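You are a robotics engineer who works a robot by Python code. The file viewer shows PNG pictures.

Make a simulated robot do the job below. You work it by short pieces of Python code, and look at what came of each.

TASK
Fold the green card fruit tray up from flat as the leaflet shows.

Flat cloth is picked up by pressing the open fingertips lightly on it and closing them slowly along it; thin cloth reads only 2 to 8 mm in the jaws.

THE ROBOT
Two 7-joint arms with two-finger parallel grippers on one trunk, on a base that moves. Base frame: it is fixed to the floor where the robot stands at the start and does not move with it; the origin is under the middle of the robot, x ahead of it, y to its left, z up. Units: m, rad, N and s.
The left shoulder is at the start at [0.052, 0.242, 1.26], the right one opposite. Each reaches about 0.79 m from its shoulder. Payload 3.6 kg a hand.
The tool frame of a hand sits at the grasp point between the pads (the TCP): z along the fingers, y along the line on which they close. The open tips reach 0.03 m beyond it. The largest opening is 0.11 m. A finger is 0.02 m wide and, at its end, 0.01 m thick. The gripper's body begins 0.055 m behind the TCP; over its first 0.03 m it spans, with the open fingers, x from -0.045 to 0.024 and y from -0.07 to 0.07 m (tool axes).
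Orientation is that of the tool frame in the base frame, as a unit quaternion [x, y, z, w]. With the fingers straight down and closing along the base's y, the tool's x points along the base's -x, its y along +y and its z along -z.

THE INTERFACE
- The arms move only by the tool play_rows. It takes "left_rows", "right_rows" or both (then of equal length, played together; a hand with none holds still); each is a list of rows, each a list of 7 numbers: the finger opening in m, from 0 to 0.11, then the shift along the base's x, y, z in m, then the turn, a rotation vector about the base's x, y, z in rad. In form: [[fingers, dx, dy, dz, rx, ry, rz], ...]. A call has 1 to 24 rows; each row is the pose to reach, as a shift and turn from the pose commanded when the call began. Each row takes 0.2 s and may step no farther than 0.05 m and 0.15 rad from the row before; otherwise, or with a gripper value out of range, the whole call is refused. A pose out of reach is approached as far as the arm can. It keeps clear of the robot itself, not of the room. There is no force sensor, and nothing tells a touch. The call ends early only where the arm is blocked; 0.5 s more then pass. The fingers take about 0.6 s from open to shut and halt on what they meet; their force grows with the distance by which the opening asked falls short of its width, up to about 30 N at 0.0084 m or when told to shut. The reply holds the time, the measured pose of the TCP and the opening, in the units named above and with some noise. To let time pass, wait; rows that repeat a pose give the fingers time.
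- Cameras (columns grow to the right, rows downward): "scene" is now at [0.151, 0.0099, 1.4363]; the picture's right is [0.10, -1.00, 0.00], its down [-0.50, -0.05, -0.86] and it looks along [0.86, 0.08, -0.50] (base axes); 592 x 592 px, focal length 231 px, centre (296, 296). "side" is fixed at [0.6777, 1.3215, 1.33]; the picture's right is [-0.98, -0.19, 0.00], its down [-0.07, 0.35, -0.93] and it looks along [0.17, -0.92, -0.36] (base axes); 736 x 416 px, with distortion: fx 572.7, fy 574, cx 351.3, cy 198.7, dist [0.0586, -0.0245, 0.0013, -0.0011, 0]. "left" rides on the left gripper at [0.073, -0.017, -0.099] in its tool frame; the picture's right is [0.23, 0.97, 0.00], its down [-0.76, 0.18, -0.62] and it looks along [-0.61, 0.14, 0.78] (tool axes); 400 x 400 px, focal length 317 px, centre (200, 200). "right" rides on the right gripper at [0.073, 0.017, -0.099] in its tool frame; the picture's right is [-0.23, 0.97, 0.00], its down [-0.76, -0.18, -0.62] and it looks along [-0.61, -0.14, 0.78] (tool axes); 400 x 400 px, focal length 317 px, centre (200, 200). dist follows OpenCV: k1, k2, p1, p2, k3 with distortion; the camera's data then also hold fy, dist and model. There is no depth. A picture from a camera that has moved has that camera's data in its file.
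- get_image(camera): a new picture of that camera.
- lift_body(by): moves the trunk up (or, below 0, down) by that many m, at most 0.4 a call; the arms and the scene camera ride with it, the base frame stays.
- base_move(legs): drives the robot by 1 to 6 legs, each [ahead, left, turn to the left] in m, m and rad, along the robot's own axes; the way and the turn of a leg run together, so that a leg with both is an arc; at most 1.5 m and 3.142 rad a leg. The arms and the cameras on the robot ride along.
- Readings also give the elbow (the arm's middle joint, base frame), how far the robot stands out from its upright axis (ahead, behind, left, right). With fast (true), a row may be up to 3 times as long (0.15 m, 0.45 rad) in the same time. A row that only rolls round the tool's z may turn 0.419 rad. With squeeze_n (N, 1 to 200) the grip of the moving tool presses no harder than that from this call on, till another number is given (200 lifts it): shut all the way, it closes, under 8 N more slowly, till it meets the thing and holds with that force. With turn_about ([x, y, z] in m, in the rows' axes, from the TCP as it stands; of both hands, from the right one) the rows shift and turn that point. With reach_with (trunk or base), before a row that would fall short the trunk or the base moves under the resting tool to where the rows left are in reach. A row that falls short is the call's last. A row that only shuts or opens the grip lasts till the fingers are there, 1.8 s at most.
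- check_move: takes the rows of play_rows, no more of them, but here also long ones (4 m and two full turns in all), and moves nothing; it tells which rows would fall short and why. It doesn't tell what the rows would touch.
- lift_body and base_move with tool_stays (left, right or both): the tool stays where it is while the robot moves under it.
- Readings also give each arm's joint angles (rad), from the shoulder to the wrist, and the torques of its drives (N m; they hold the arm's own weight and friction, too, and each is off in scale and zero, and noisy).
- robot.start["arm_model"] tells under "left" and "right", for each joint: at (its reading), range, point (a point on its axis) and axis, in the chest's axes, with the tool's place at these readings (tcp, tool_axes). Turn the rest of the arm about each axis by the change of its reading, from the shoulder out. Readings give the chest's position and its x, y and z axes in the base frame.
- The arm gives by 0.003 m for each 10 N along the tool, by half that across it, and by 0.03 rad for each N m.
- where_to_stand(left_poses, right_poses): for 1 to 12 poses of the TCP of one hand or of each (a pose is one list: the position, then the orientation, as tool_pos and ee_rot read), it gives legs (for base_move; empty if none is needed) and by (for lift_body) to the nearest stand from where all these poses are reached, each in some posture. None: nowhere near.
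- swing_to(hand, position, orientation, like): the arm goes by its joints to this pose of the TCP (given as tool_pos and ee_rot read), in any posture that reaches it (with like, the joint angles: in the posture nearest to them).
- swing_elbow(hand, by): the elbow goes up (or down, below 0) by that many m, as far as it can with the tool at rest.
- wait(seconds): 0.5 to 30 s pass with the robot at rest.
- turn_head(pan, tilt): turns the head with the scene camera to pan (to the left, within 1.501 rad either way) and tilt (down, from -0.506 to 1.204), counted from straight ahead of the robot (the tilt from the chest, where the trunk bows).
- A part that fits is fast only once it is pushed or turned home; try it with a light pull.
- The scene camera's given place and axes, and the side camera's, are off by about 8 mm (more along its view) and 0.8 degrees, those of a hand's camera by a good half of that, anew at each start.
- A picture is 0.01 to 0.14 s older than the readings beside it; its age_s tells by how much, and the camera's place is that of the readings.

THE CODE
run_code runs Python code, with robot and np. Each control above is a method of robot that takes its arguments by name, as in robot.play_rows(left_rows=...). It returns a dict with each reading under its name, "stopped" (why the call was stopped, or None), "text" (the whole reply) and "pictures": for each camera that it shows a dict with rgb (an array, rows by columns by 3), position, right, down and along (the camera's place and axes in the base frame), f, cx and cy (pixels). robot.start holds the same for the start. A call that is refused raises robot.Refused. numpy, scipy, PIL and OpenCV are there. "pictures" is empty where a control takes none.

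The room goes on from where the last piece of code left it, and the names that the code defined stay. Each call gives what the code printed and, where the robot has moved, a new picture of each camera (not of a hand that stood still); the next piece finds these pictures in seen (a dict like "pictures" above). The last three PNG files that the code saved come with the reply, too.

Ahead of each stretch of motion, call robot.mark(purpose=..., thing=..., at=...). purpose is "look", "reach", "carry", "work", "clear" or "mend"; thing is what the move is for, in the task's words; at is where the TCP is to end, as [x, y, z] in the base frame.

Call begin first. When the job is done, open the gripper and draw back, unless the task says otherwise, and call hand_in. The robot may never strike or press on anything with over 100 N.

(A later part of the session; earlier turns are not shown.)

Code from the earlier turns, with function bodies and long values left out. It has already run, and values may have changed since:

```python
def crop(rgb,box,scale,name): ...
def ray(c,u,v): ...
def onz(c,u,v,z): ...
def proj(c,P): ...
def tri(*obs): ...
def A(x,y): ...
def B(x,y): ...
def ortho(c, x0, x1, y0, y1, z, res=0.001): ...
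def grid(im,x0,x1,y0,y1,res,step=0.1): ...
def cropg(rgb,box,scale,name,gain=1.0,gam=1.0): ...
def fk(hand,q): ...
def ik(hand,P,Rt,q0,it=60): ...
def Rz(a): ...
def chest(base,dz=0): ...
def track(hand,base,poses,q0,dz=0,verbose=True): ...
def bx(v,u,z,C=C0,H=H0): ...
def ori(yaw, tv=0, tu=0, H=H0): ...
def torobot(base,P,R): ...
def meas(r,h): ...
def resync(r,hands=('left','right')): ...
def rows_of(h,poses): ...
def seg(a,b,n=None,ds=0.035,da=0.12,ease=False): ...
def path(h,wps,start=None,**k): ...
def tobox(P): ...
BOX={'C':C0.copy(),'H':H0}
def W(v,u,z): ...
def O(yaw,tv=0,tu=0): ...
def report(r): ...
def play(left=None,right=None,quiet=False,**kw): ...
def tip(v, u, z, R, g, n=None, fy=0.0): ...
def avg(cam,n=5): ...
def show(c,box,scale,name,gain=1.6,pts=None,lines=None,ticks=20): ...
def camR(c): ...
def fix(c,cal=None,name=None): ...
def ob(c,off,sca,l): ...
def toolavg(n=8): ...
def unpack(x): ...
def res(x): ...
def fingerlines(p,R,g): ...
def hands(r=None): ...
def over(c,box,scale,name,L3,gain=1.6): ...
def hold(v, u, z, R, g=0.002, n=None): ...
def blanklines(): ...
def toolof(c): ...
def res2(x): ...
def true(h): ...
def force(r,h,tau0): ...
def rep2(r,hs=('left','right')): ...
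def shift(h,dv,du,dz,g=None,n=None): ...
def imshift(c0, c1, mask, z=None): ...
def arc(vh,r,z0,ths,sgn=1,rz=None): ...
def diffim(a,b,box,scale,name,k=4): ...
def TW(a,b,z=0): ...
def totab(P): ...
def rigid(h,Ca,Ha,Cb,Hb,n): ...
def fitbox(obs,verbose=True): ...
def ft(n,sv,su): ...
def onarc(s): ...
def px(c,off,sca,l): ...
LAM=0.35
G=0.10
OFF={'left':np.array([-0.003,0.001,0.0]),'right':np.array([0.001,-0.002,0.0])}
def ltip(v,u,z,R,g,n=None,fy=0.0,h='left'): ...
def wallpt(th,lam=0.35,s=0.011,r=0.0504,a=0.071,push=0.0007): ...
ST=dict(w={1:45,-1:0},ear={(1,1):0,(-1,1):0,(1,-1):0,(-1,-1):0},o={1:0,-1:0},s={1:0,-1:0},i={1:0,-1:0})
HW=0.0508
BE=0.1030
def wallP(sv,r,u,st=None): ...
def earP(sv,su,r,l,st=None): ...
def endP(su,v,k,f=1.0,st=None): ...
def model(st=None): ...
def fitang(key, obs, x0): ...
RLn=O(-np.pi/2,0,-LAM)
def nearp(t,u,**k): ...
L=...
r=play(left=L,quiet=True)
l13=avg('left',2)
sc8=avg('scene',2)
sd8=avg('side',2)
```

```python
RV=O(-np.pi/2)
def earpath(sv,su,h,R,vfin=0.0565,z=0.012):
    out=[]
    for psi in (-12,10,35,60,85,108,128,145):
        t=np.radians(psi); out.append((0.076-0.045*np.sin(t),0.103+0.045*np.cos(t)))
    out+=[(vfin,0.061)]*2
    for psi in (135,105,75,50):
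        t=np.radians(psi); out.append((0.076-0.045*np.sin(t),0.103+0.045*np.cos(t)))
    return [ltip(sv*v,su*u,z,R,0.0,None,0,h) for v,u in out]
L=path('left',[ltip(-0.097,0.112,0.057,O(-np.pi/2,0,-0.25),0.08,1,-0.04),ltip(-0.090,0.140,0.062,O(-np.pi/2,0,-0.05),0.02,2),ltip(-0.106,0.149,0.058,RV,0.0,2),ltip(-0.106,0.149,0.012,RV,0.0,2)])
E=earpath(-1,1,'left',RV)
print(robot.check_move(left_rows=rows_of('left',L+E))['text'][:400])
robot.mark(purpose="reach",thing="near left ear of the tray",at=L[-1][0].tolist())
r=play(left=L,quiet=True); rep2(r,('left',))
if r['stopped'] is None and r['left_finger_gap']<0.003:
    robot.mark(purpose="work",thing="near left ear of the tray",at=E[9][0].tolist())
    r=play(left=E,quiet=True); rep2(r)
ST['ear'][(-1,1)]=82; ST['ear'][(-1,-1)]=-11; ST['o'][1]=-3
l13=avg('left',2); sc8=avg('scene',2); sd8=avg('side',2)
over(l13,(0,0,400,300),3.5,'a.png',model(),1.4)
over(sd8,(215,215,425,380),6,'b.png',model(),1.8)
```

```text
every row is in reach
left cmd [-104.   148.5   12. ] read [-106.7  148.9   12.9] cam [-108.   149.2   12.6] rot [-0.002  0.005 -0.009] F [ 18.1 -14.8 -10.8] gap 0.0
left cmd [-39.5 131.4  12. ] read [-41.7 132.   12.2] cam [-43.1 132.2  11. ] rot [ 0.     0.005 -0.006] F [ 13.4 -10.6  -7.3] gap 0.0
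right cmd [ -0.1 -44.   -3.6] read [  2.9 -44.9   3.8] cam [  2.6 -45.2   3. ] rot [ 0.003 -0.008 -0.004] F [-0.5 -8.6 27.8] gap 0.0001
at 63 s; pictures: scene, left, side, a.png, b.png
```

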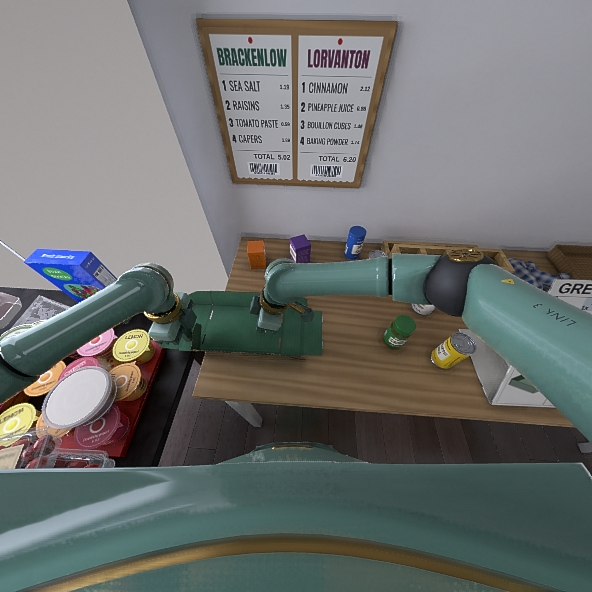

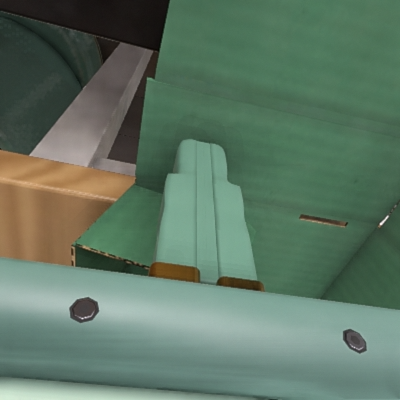

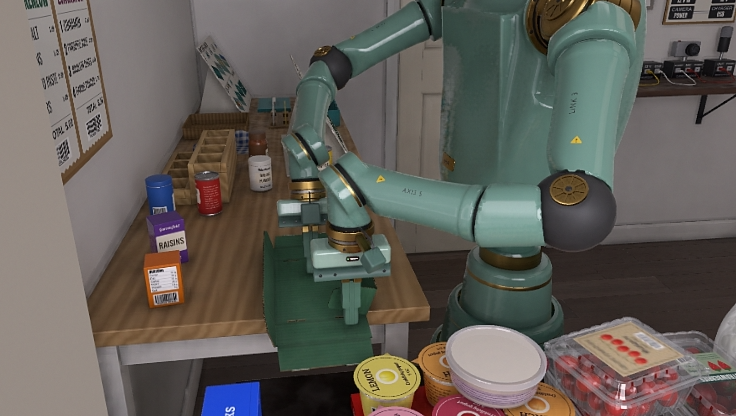

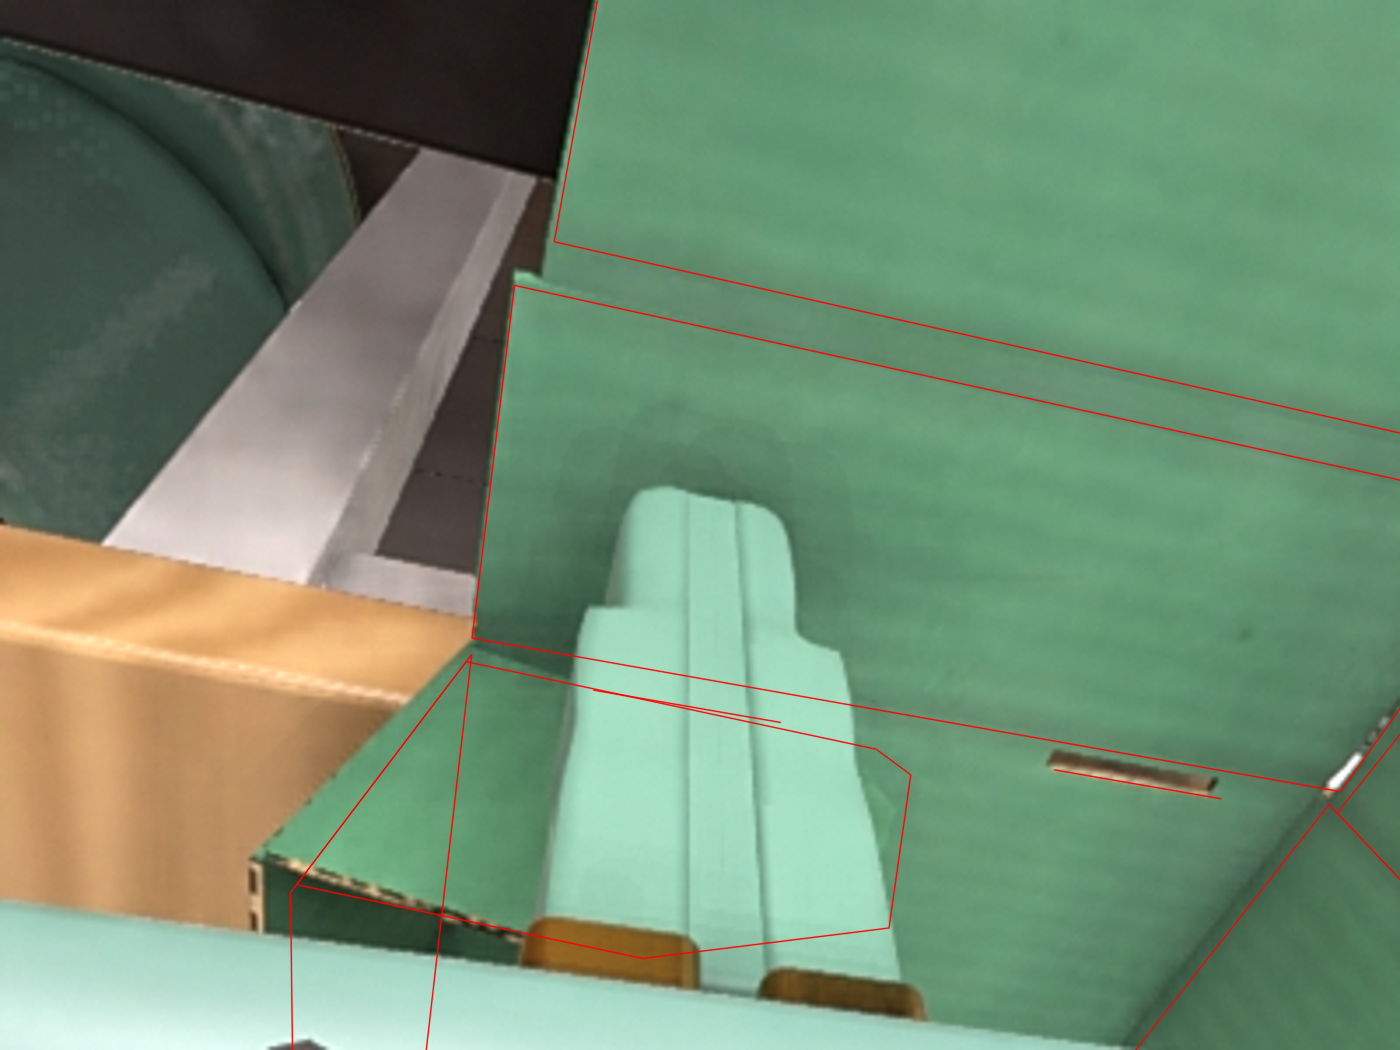

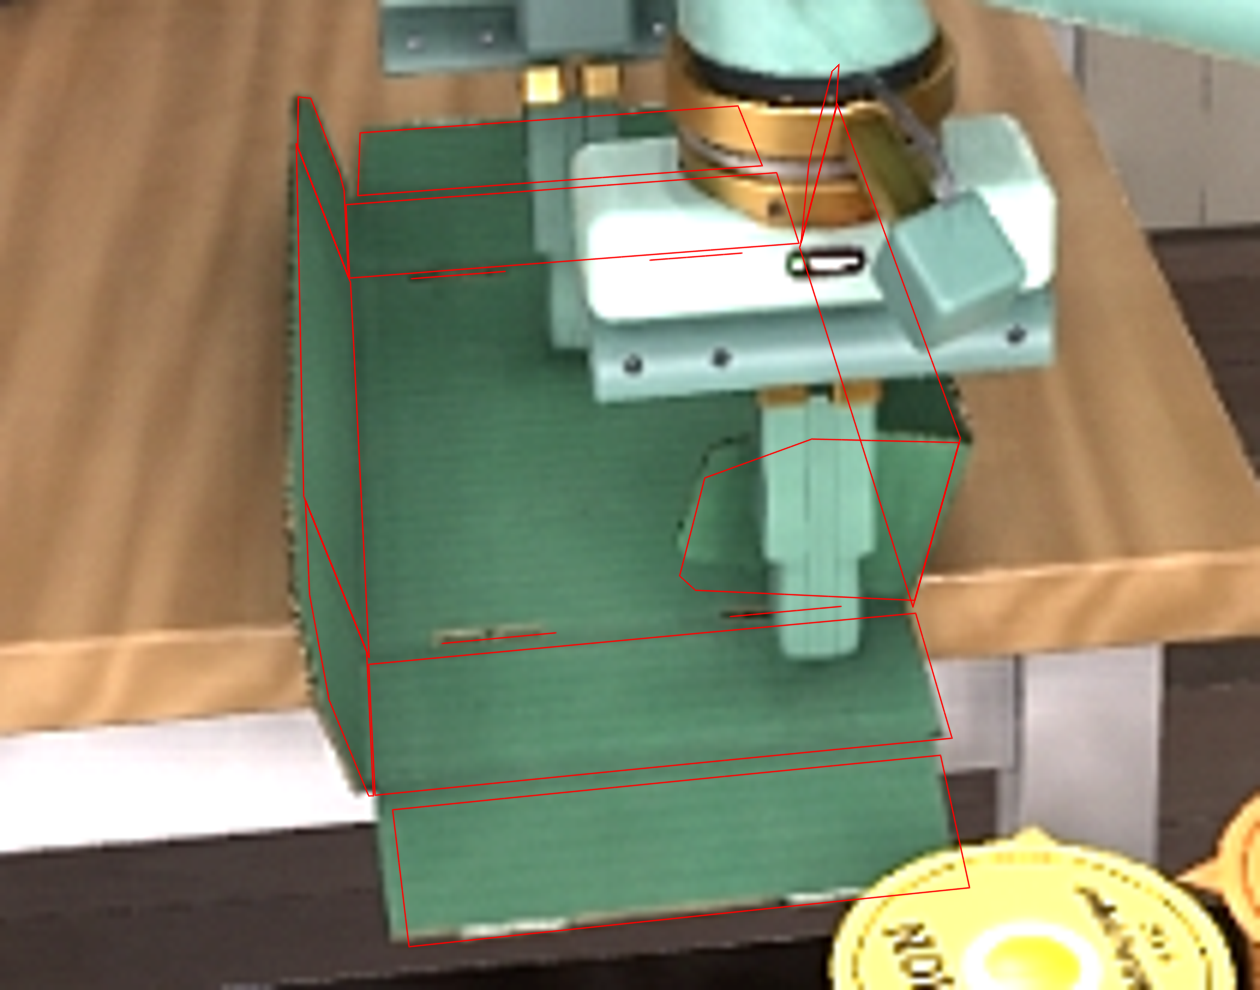

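```python
fitang([('w',-1),('ear',(-1,1))],[(l13,lambda st:wallP(-1,HW,BE,st),256/3.5,860/3.5),(sd8,lambda st:wallP(-1,HW,BE,st),215+968/6,215+438/6),(sd8,lambda st:earP(-1,1,.006,.0662,st),215+680/6,215+543/6),(l13,lambda st:earP(-1,1,.006,.0662,st),893/3.5,812/3.5)],[74,88])
OFF['left']=np.array([-0.0025,0.0005,0.0])
L=path('left',[ltip(0.0,0.143,0.040,RV,0.0,1),ltip(0.04,0.150,0.061,RV,0.0,1),ltip(0.075,0.150,0.063,RV,0.0,1),ltip(0.107,0.149,0.056,RV,0.0,1),ltip(0.108,0.149,0.012,RV,0.0,2)])
E=earpath(1,1,'left',RV,vfin=0.0555)
print(robot.check_move(left_rows=rows_of('left',L+E))['text'][:400])
robot.mark(purpose="reach",thing="far left ear of the tray",at=L[-1][0].tolist())
r=play(left=L,quiet=True); rep2(r,('left',))
if r['stopped'] is None:
    robot.mark(purpose="work",thing="far left ear of the tray",at=E[9][0].tolist())
    r=play(left=E,quiet=True); rep2(r)
ST['ear'][(1,1)]=88
l13=avg('left',2); sc8=avg('scene',2); sd8=avg('side',2)
over(l13,(0,0,400,300),3.5,'a.png',model(),1.4)
over(sd8,(215,215,425,380),6,'b.png',model(),1.8)
over(sc8,(150,250,350,400),7,'c.png',model(),1.4)
```

```text
[('w', -1), ('ear', (-1, 1))] [70.3 83.8] [-1.6  4.6  1.7  0.5  1.   1.1  0.9  0.6]
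every row is in reach
Traceback (most recent call last):
  File "code51", line 8, in <module>
    r=play(left=L,quiet=True); rep2(r,('left',))
  File "code11", line 49, in play
    r=robot.play_rows(**a,**kw); LAST['r']=r
Refused: row 1 steps farther than a row can; nothing moved
at 63 s; pictures: scene, side
```

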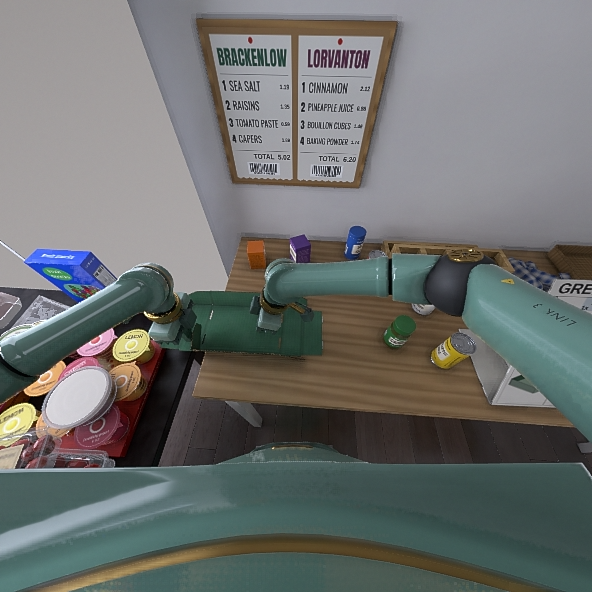

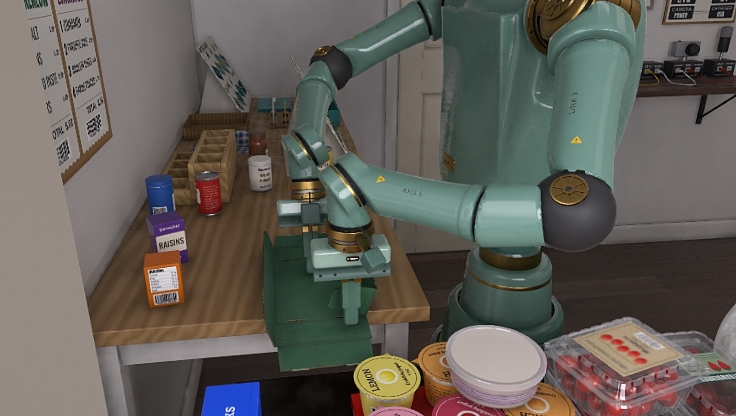

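```python
L=path('left',[ltip(0.04,0.150,0.061,RV,0.0,3),ltip(0.075,0.150,0.063,RV,0.0,1),ltip(0.107,0.149,0.056,RV,0.0,1),ltip(0.108,0.149,0.012,RV,0.0,2)])
E=earpath(1,1,'left',RV,vfin=0.0545,z=0.010)
robot.mark(purpose="reach",thing="far left ear of the tray",at=L[-1][0].tolist())
r=play(left=L,quiet=True); rep2(r,('left',))
if r['stopped'] is None:
    robot.mark(purpose="work",thing="far left ear of the tray",at=E[9][0].tolist())
    r=play(left=E,quiet=True); rep2(r)
ST['ear'][(1,1)]=84
l13=avg('left',2); sc8=avg('scene',2); sd8=avg('side',2)
over(l13,(0,0,400,300),3.5,'a.png',model(),1.4)
over(sd8,(215,215,425,380),6,'b.png',model(),1.8)
over(sc8,(150,250,350,400),7,'c.png',model(),1.4)
```

```text
left cmd [110.5 148.5  12. ] read [107.9 149.3  13.2] cam [107.  149.2  12.8] rot [ 0.001  0.004 -0.009] F [ 6.  -6.1 -4.9] gap 0.0
left cmd [ 44.  131.4  10. ] read [ 43.1 132.2  10.5] cam [ 43.2 133.1   9.4] rot [ 0.001  0.003 -0.005] F [10.6 -7.4 -6.5] gap 0.0
right cmd [ -0.1 -44.   -3.6] read [  3.  -44.8   3.8] cam [  2.6 -45.1   3. ] rot [ 0.003 -0.008 -0.004] F [ 0.7 -7.1 25.4] gap 0.0001
at 69 s; pictures: scene, left, side, a.png, b.png, c.png
```

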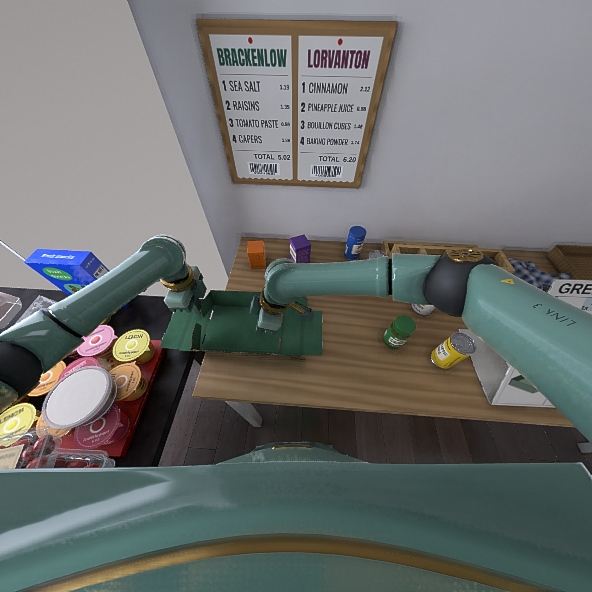

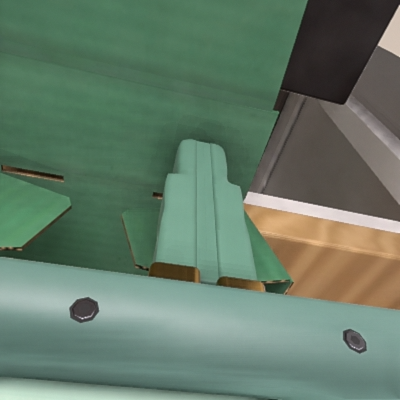

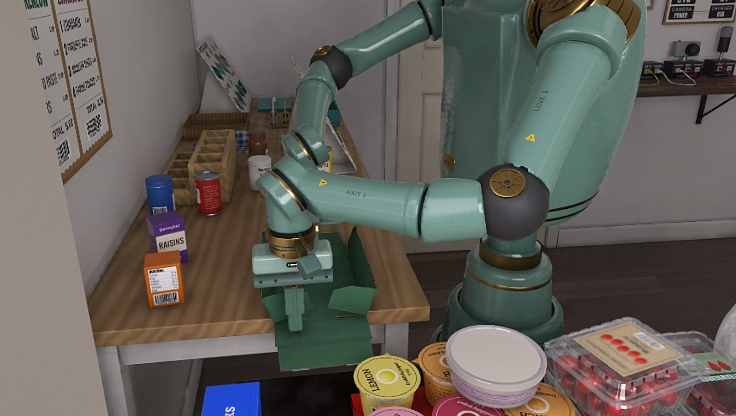

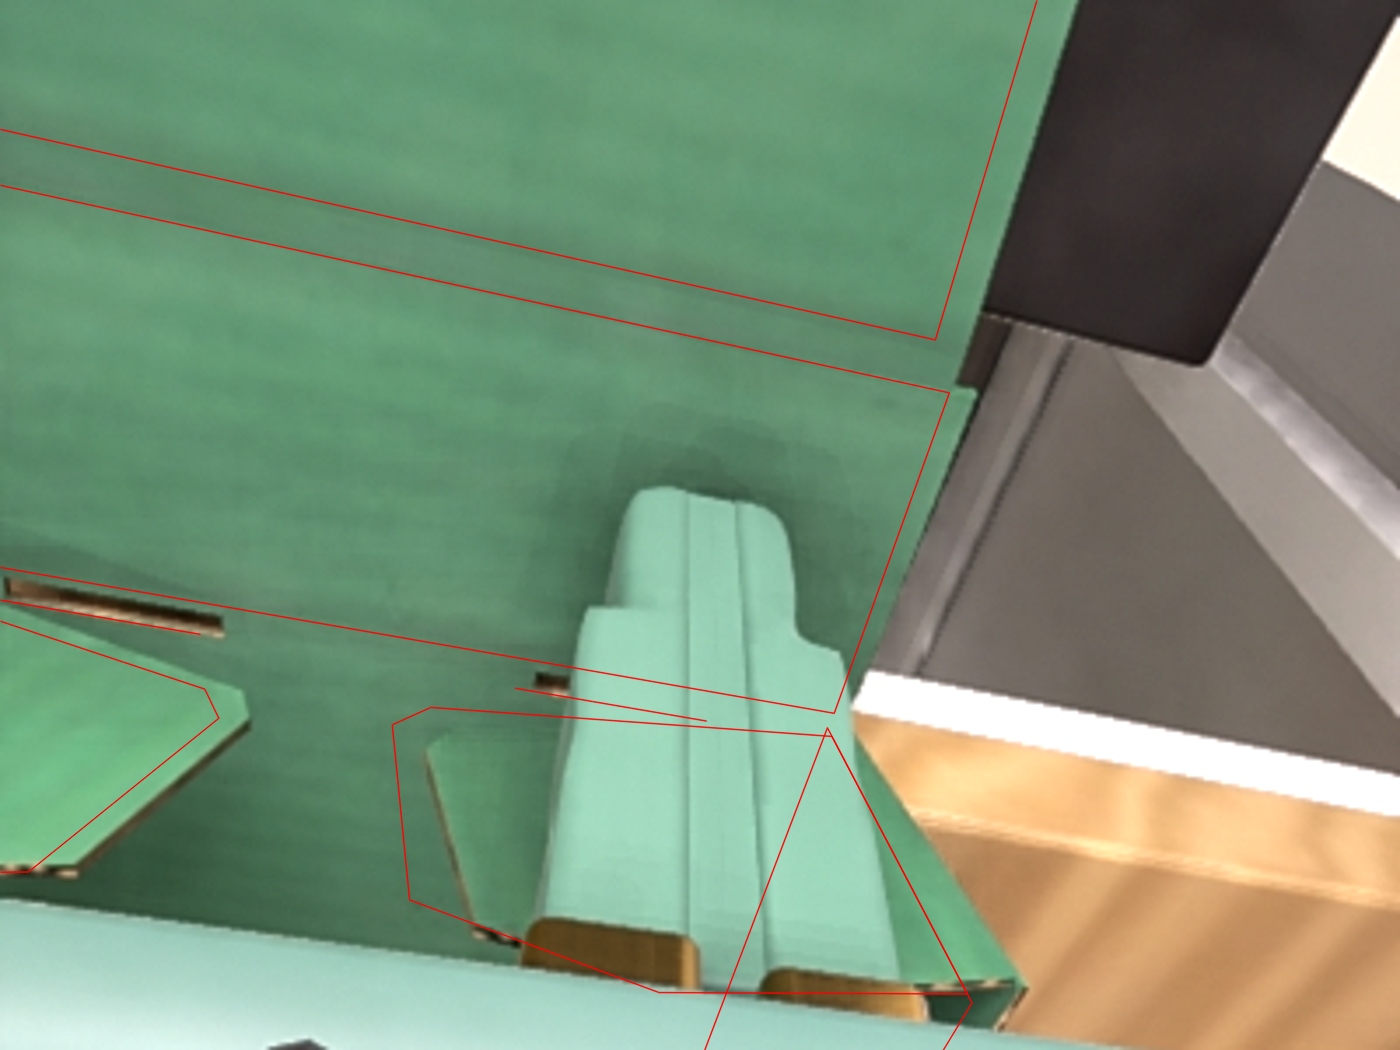

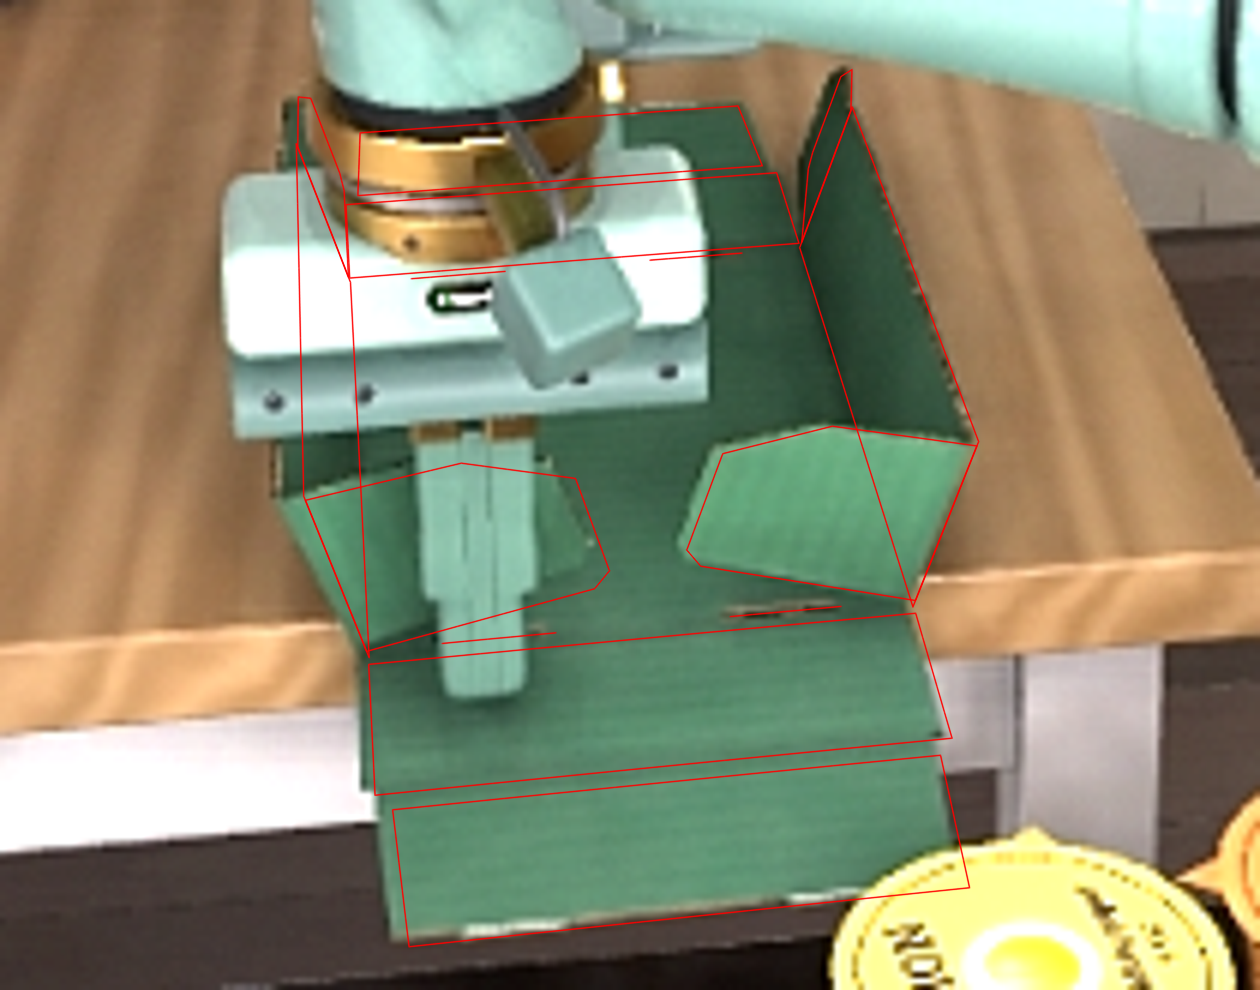

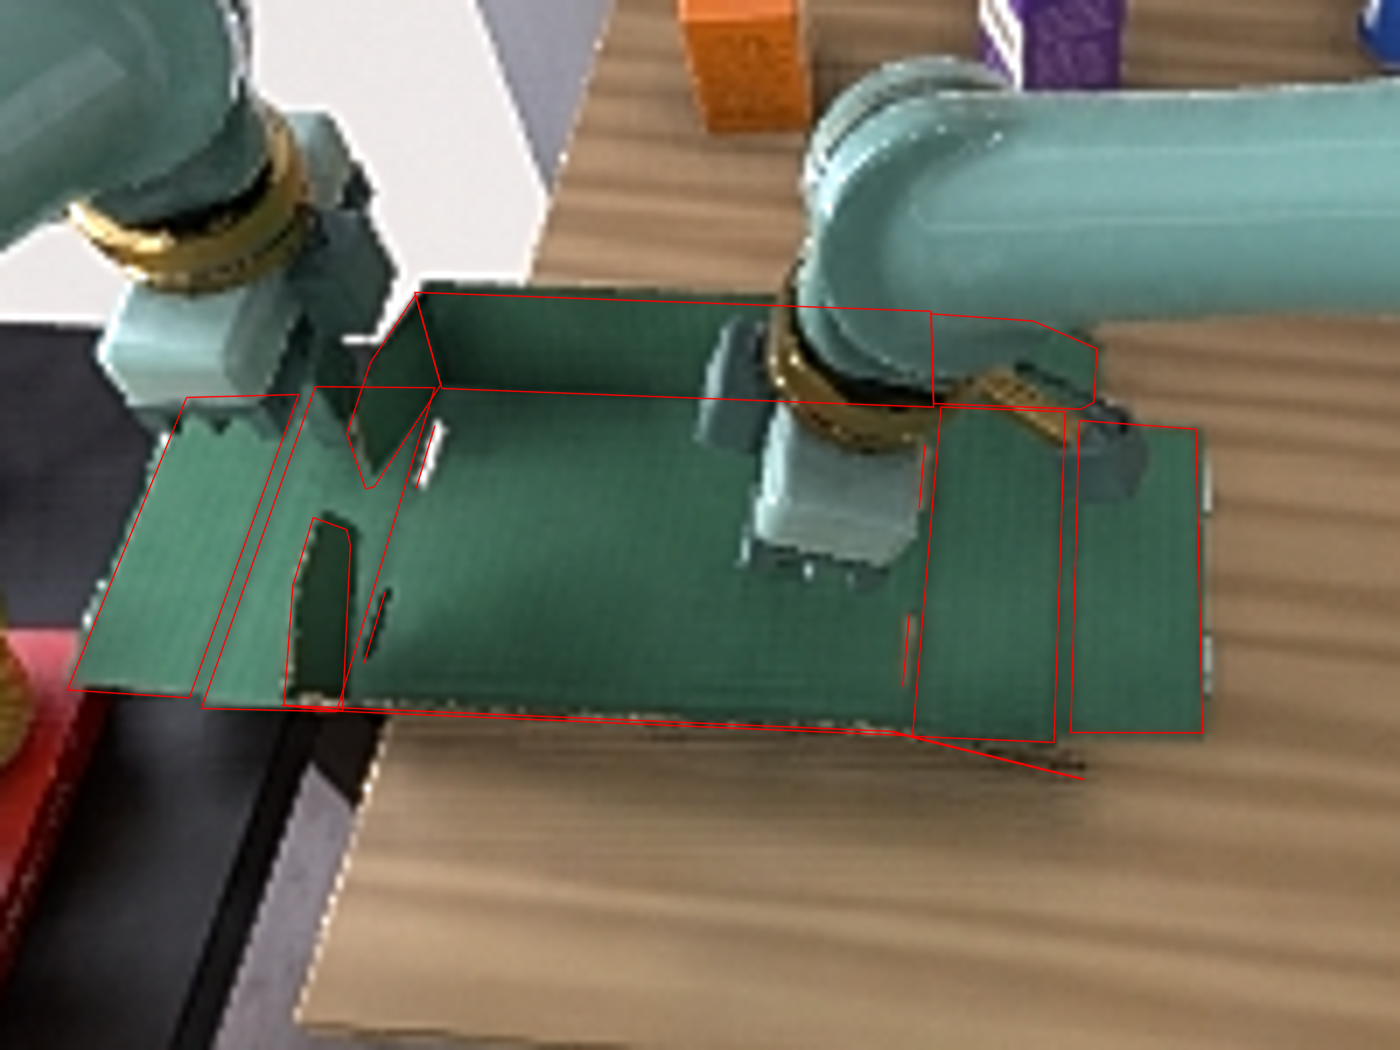

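```python
BOX.update(C=W(0.0008,0.0003,0),H=BOX['H']-0.005); ST['w'][1]=70; ST['ear'][(1,1)]=86
OFF['right']=np.array([0.001,-0.002,-0.001])
RV=O(-np.pi/2); RVr=O(np.pi/2); LH=O(-np.pi/2,-0.28)
L=path('left',[ltip(0.025,0.134,0.05,RV,0.0,1),ltip(0.005,0.118,0.070,O(-np.pi/2,-0.05),0.0,1),ltip(0.0,0.075,0.066,O(-np.pi/2,-0.17),0.0,1),hold(0.002,0.046,0.035,LH,0.0,2),hold(0.002,0.044,0.005,LH,0.0,1),hold(0.002,0.044,-0.007,LH,0.0,3)])
Rr=path('right',[hold(0,-0.047,0.03,O(np.pi/2,0.28),0.0,1),ltip(-0.025,-0.075,0.062,O(np.pi/2,0.15),0.0,2,0,'right'),ltip(-0.085,-0.135,0.066,O(np.pi/2,0.02),0.0,2,0,'right'),ltip(-0.118,-0.148,0.056,RVr,0.0,1,0,'right'),ltip(-0.118,-0.148,0.010,RVr,0.0,3,0,'right')])
print(len(L),len(Rr),robot.check_move(left_rows=rows_of('left',L),right_rows=rows_of('right',Rr))['text'][:400])
robot.mark(purpose="reach",thing="near right ear of the tray",at=Rr[-1][0].tolist())
r=play(left=L,right=Rr,quiet=True); rep2(r); report(r)
r6=avg('right',2); over(r6,(0,0,400,300),3.5,'a.png',model(),1.4)
sc8=avg('scene',2); over(sc8,(150,250,350,400),7,'c.png',model(),1.4)
```

```text
9 9 every row is in reach
left cmd [ 2.  44.  -4.2] read [ 1.3 45.   3.9] cam [ 0.4 44.4  2.7] rot [-0.001 -0.004 -0.006] F [ 9.  -7.9  9.2] gap 0.0
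right cmd [-119. -146.   11.] read [-117.1 -147.2    9.4] cam [-117.8 -149.3    7.5] rot [-0.001 -0.007 -0.003] F [ 1.4 -4.2  6.5] gap 0.0001
left tip(v,u,z) [ 1.3 45.   3.9] meas-cmd mm [-0.8  1.   8.1] rot [-0.    -0.005 -0.001] gap 0.0 elbow [0.5844, 0.6411, 1.0384]
   q [0.604, 0.616, -0.789, 1.66, 1.553, -1.759, -0.412] tau [6.77, 3.84, 1.76, 1.01, -0.77, 0.0, 0.03]
right tip(v,u,z) [-117.1 -147.2    9.4] meas-cmd mm [ 1.8 -1.1 -1.6] rot [-0.002 -0.004 -0.004] gap 0.0001 elbow [0.9773, 0.0815, 1.1778]
   q [1.426, 0.147, -2.059, 1.861, 1.557, -1.372, 0.735] tau [14.55, -0.36, 8.45, 2.65, 0.05, 0.15, -0.13]
t 71.4 stopped None chest [0.5791, 0.2026, 1.2629]
at 71 s; pictures: scene, right, left, side, a.png, c.png
```

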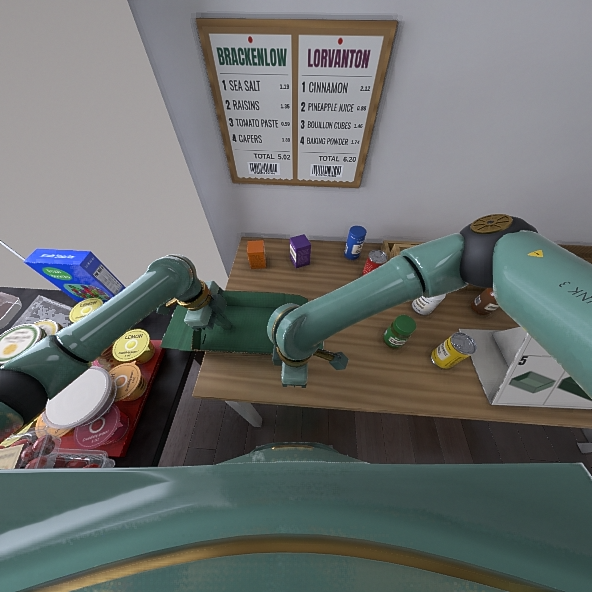

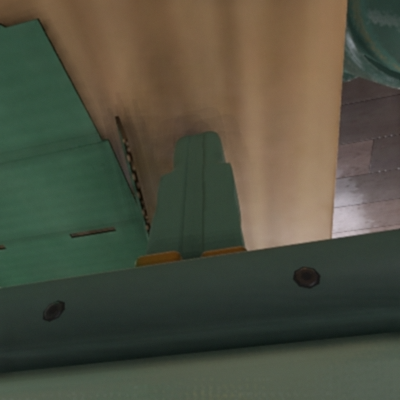

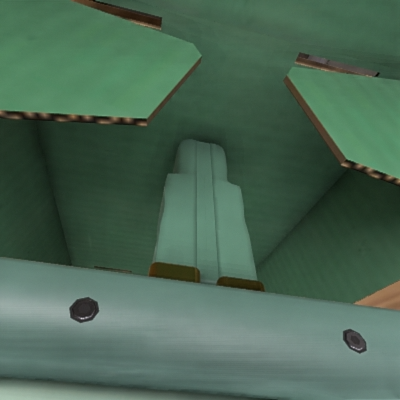

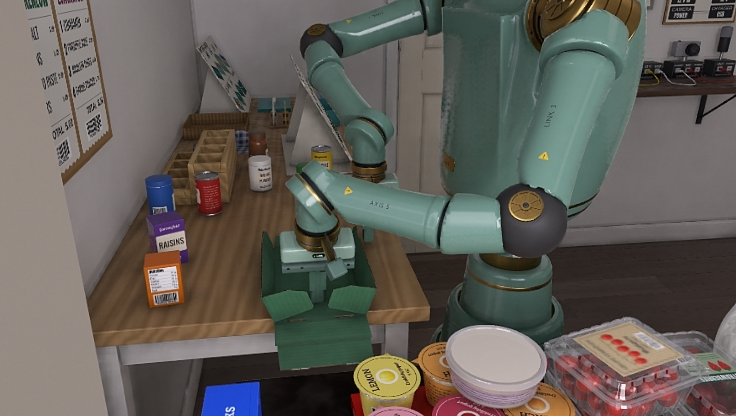

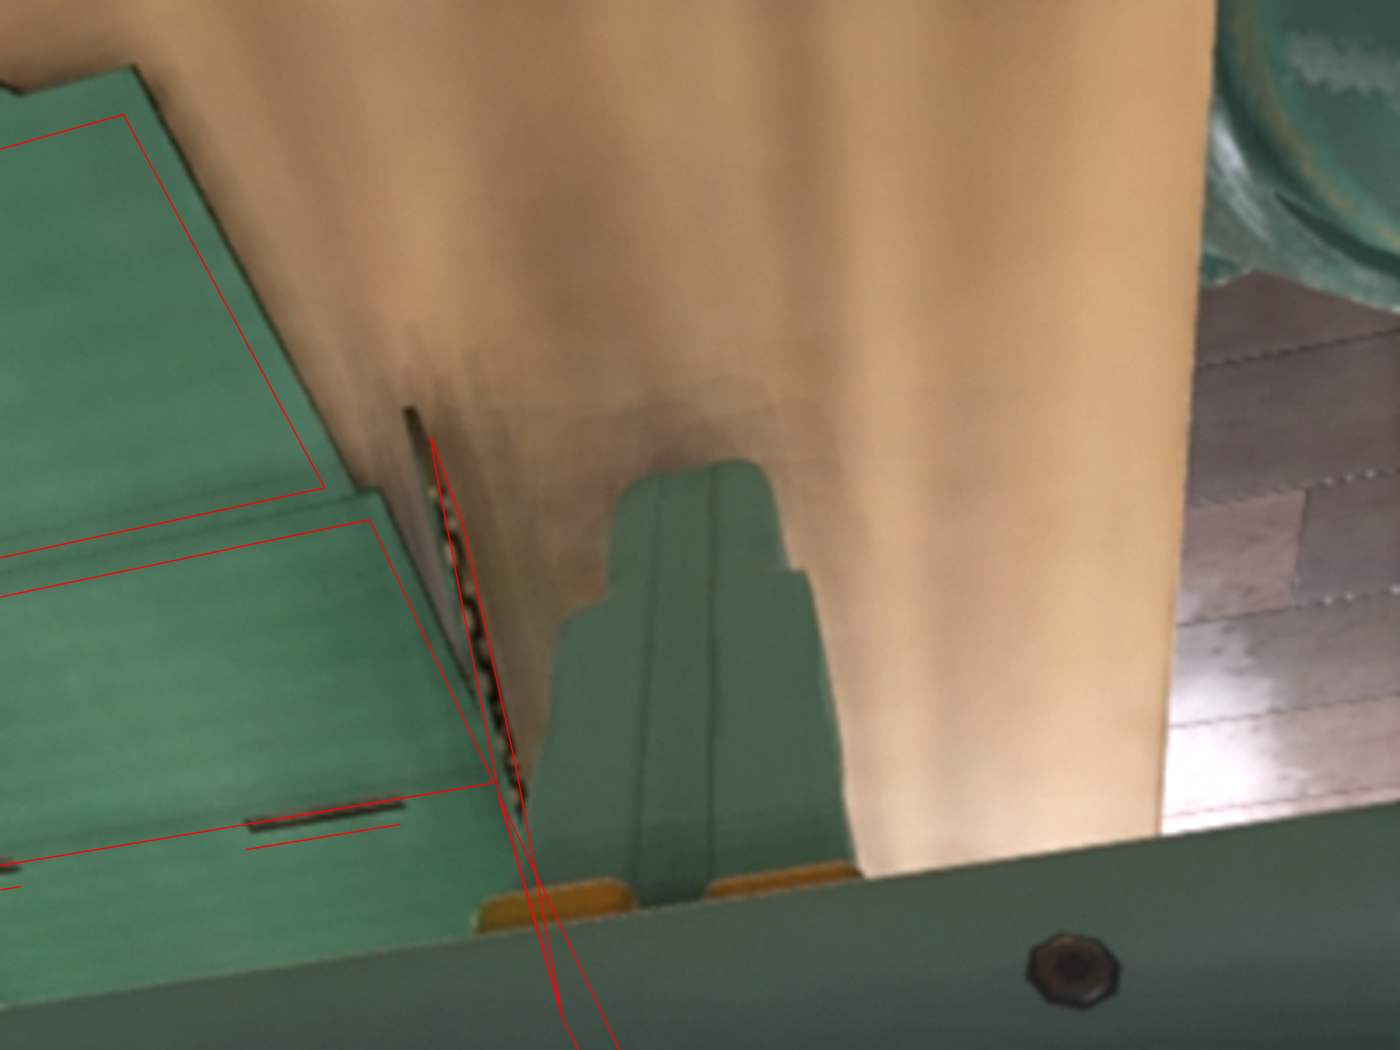

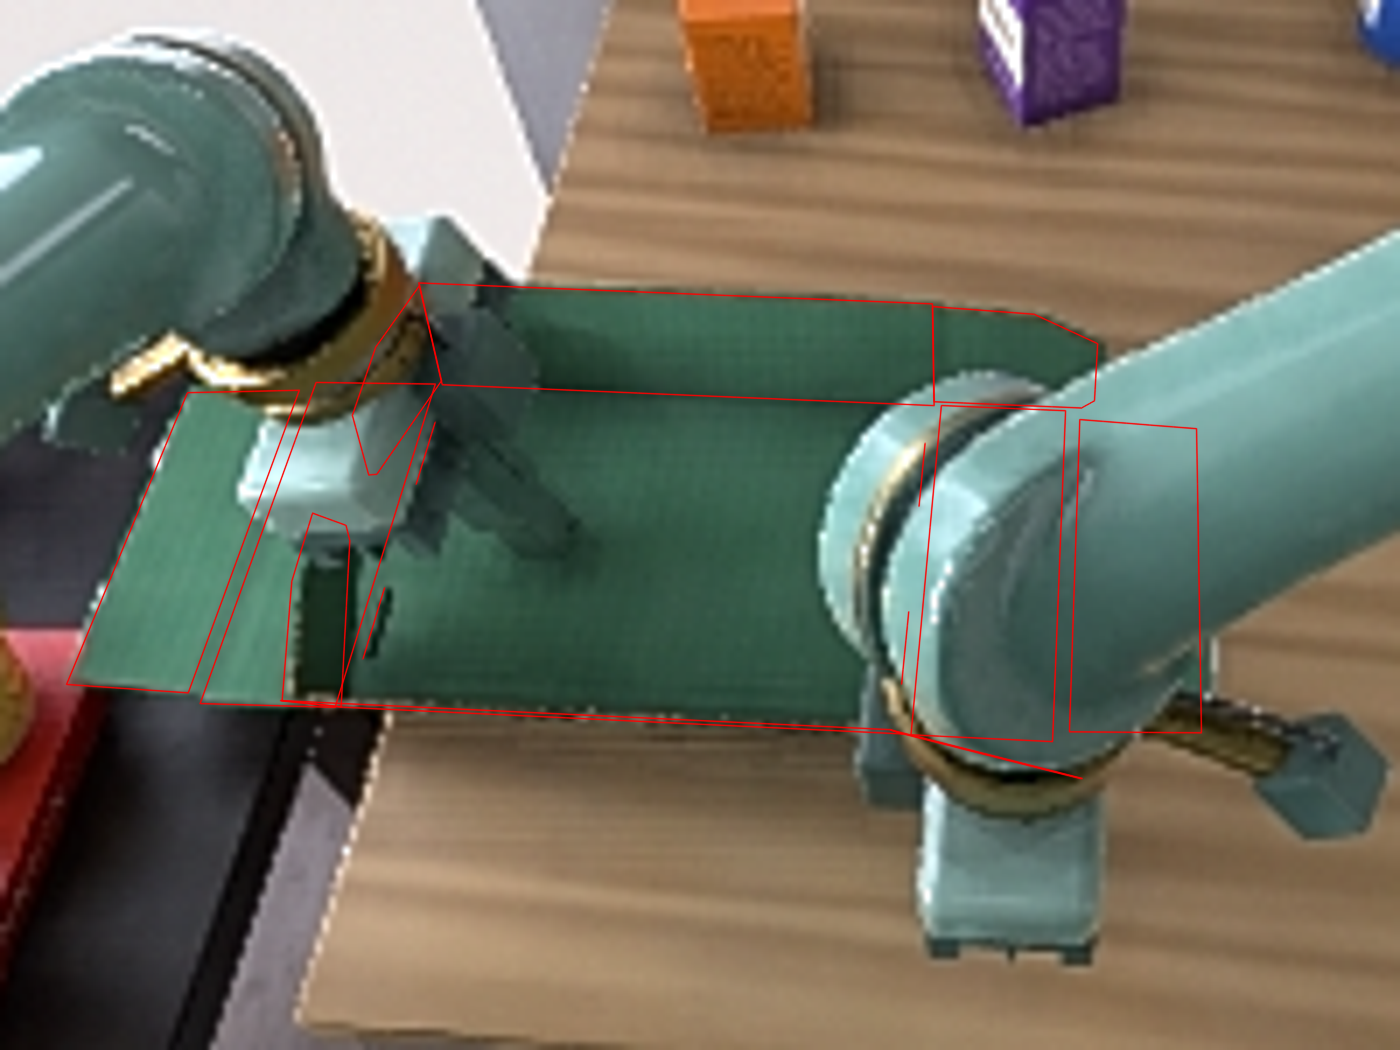

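```python
BOX.update(C=W(0,-0.0015,0))
OFF['right']=np.array([0.0012,-0.0007,-0.002])
E=earpath(-1,-1,'right',RVr,vfin=0.055,z=0.011)
robot.mark(purpose="work",thing="near right ear of the tray",at=E[9][0].tolist())
r=play(right=E,quiet=True); rep2(r)
ST['ear'][(-1,-1)]=85
r6=avg('right',2); over(r6,(0,0,400,300),3.5,'a.png',model(),1.4)
if r['stopped'] is None:
    Rr=path('right',[ltip(0.04,-0.150,0.061,RVr,0.0,3,0,'right'),ltip(0.078,-0.150,0.063,RVr,0.0,1,0,'right'),ltip(0.112,-0.149,0.056,RVr,0.0,1,0,'right'),ltip(0.113,-0.149,0.011,RVr,0.0,2,0,'right')])
    robot.mark(purpose="reach",thing="far right ear of the tray",at=Rr[-1][0].tolist())
    r=play(right=Rr,quiet=True); rep2(r,('right',))
    r7=avg('right',2); over(r7,(0,0,400,300),3.5,'b.png',model(),1.4)
```

```text
left cmd [ 2.  45.5 -4.2] read [ 1.7 46.4  3.8] cam [ 0.1 45.7  4.4] rot [ 0.    -0.006 -0.004] F [10.5 -7.5 12.1] gap 0.0
right cmd [ -42.7 -131.2   13. ] read [ -41. -133.   11.] cam [ -41.  -132.9   10.2] rot [-0.001 -0.008 -0.005] F [-1.9 -6.3  7.6] gap 0.0001
right cmd [ 111.8 -148.3   13. ] read [ 114.4 -149.4   12.2] cam [ 113.7 -150.6   12.2] rot [-0.001 -0.005 -0.004] F [-4.2 -1.6  0.8] gap 0.0001
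at 76 s; pictures: scene, right, side, a.png, b.png
```

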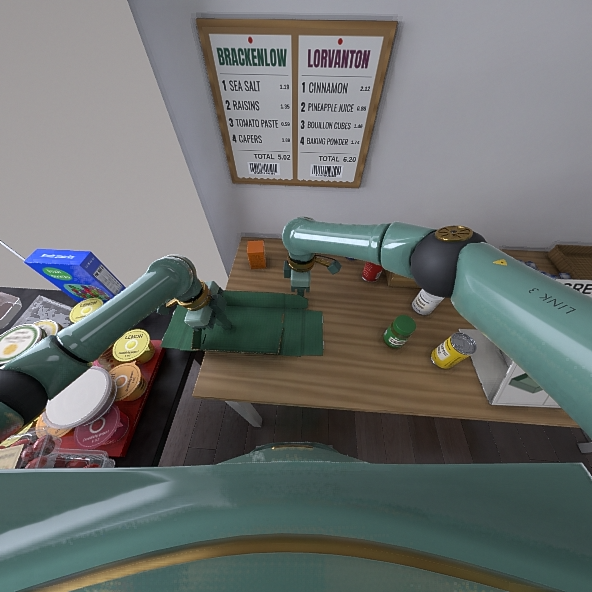

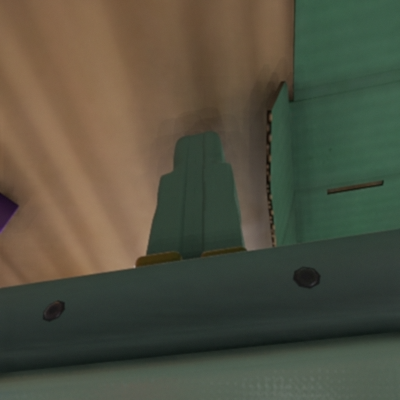

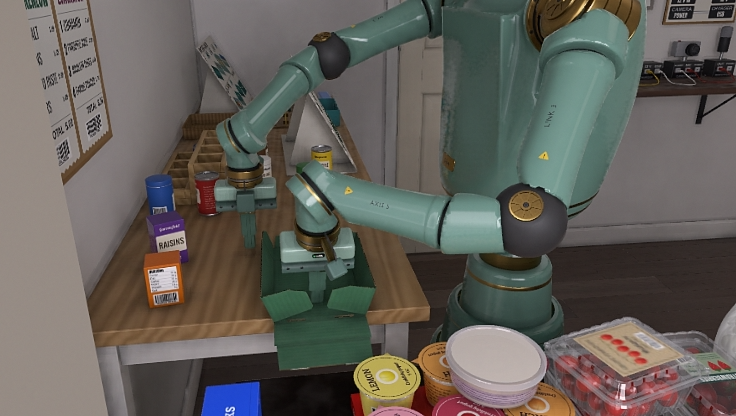

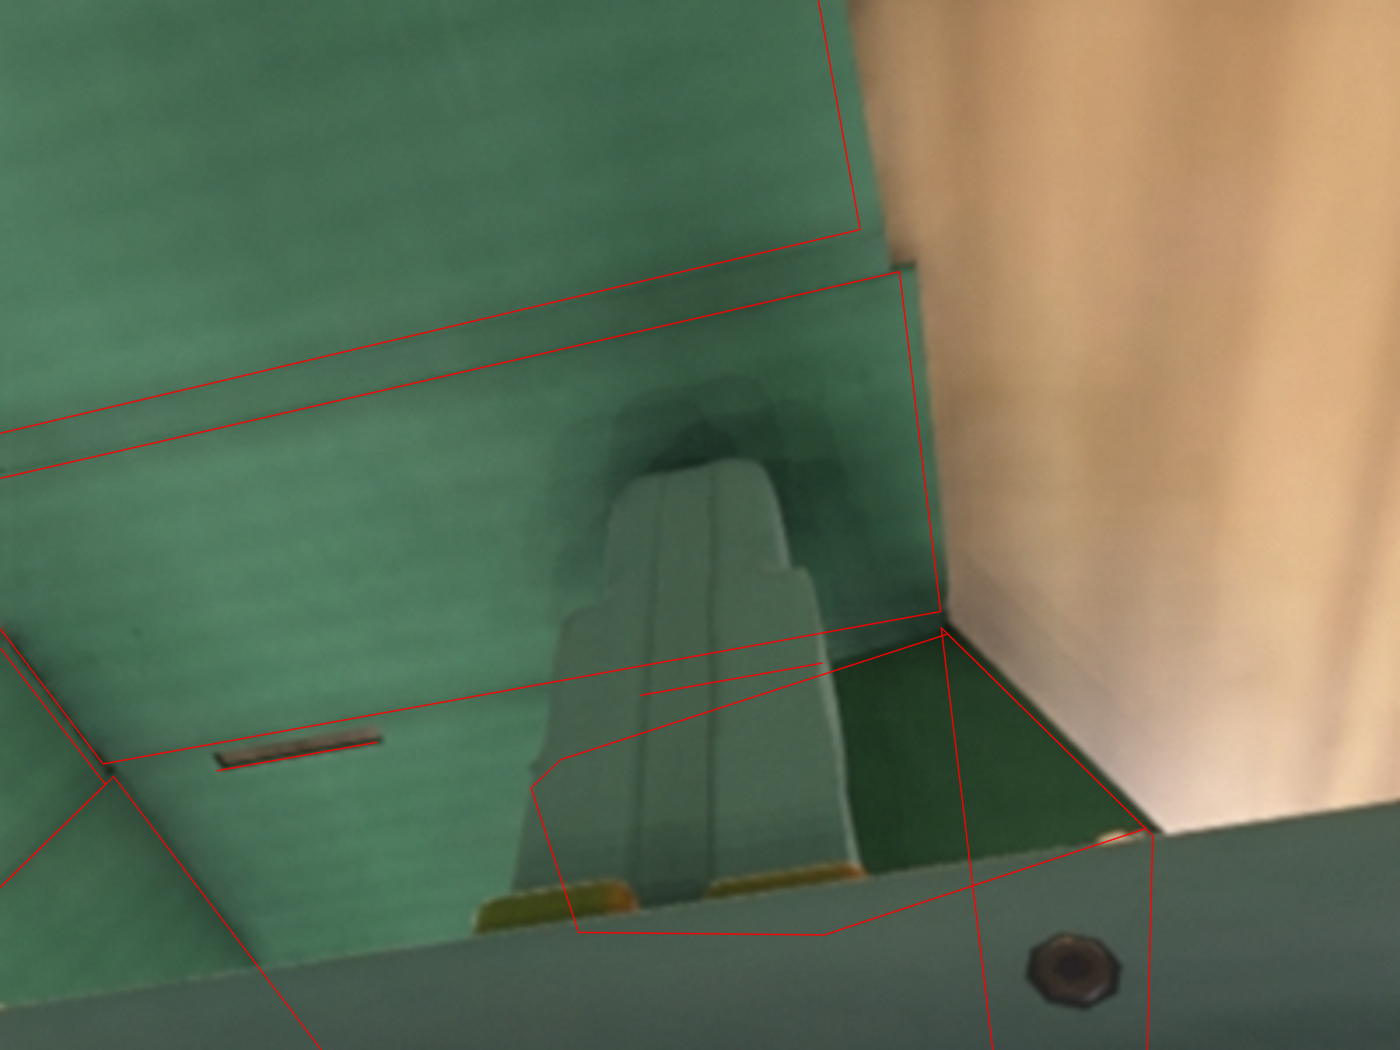

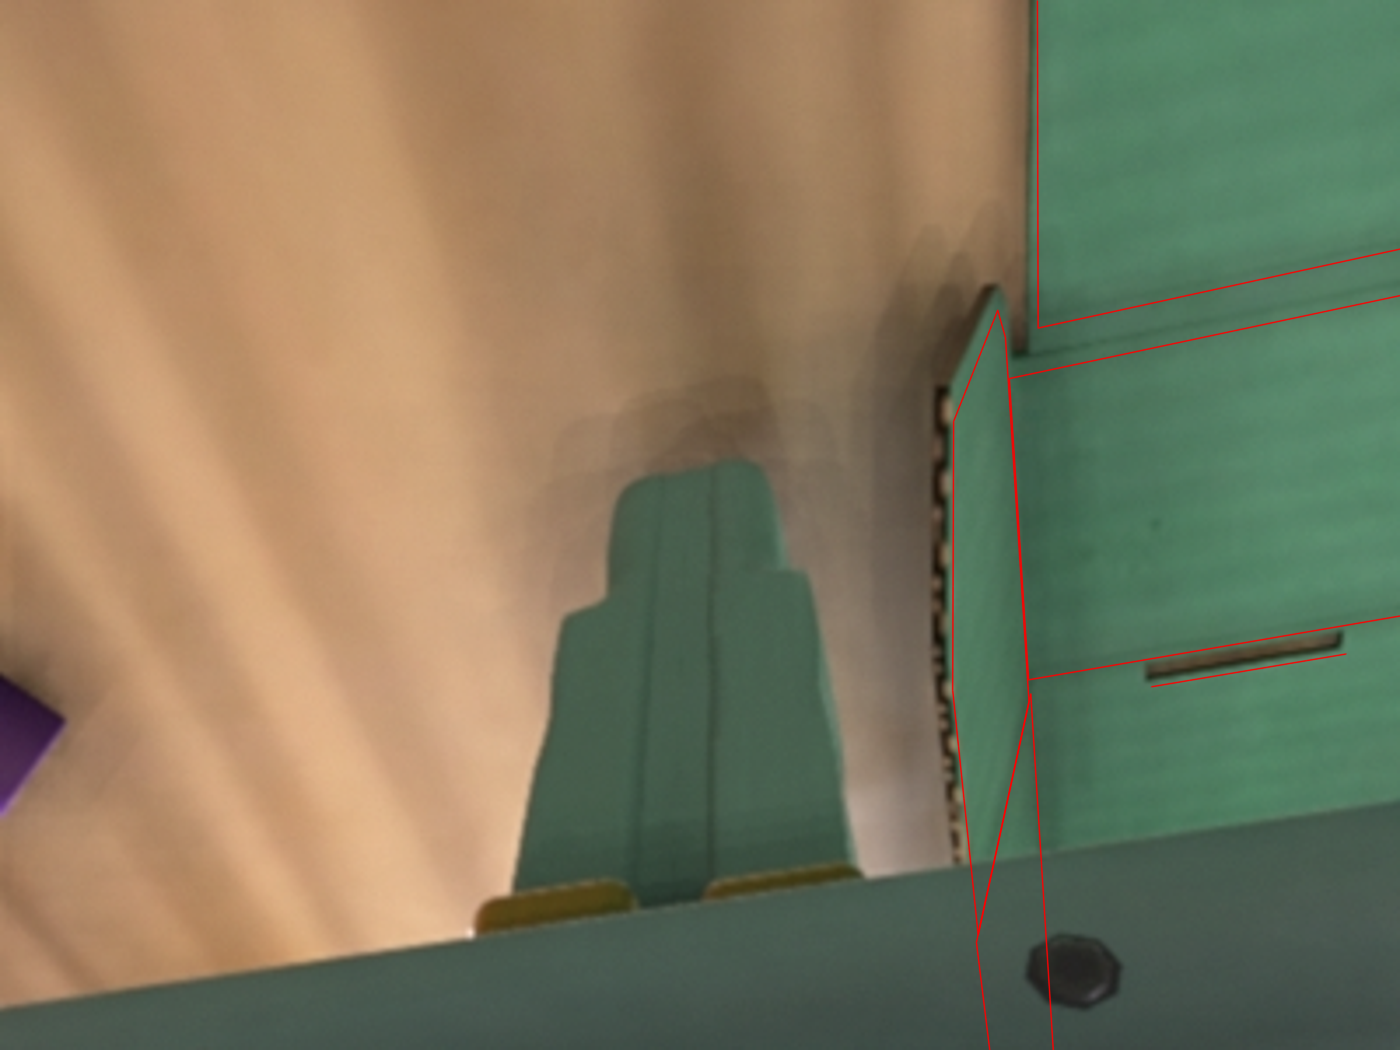

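```python
OFF['right']=np.array([0.002,-0.0007,-0.0015])
E=earpath(1,-1,'right',RVr,vfin=0.0555,z=0.011)
E=path('right',[E[0]+(1,)])+E[1:]
robot.mark(purpose="work",thing="far right ear of the tray",at=E[9][0].tolist())
r=play(right=E,quiet=True); rep2(r)
ST['ear'][(1,-1)]=85; ST['ear'][(-1,-1)]=83
r6=avg('right',2); over(r6,(0,0,400,300),3.5,'a.png',model(),1.6)
sc8=avg('scene',3); over(sc8,(150,250,350,400),7,'c.png',model(),1.4)
sd8=avg('side',3); over(sd8,(215,215,425,380),6,'b.png',model(),1.8)
```

```text
left cmd [ 2.  45.5 -4.2] read [ 1.4 46.1  3.7] cam [ 0.4 45.6  4.5] rot [-0.    -0.007 -0.004] F [10.2 -7.5 12.8] gap 0.0
right cmd [  39.5 -131.2   12.5] read [  42.2 -132.9   11.7] cam [  42.1 -133.4    9.9] rot [ 0.    -0.007 -0.004] F [-3.7 -3.8  3.2] gap 0.0001
at 80 s; pictures: scene, right, side, a.png, c.png, b.png
```

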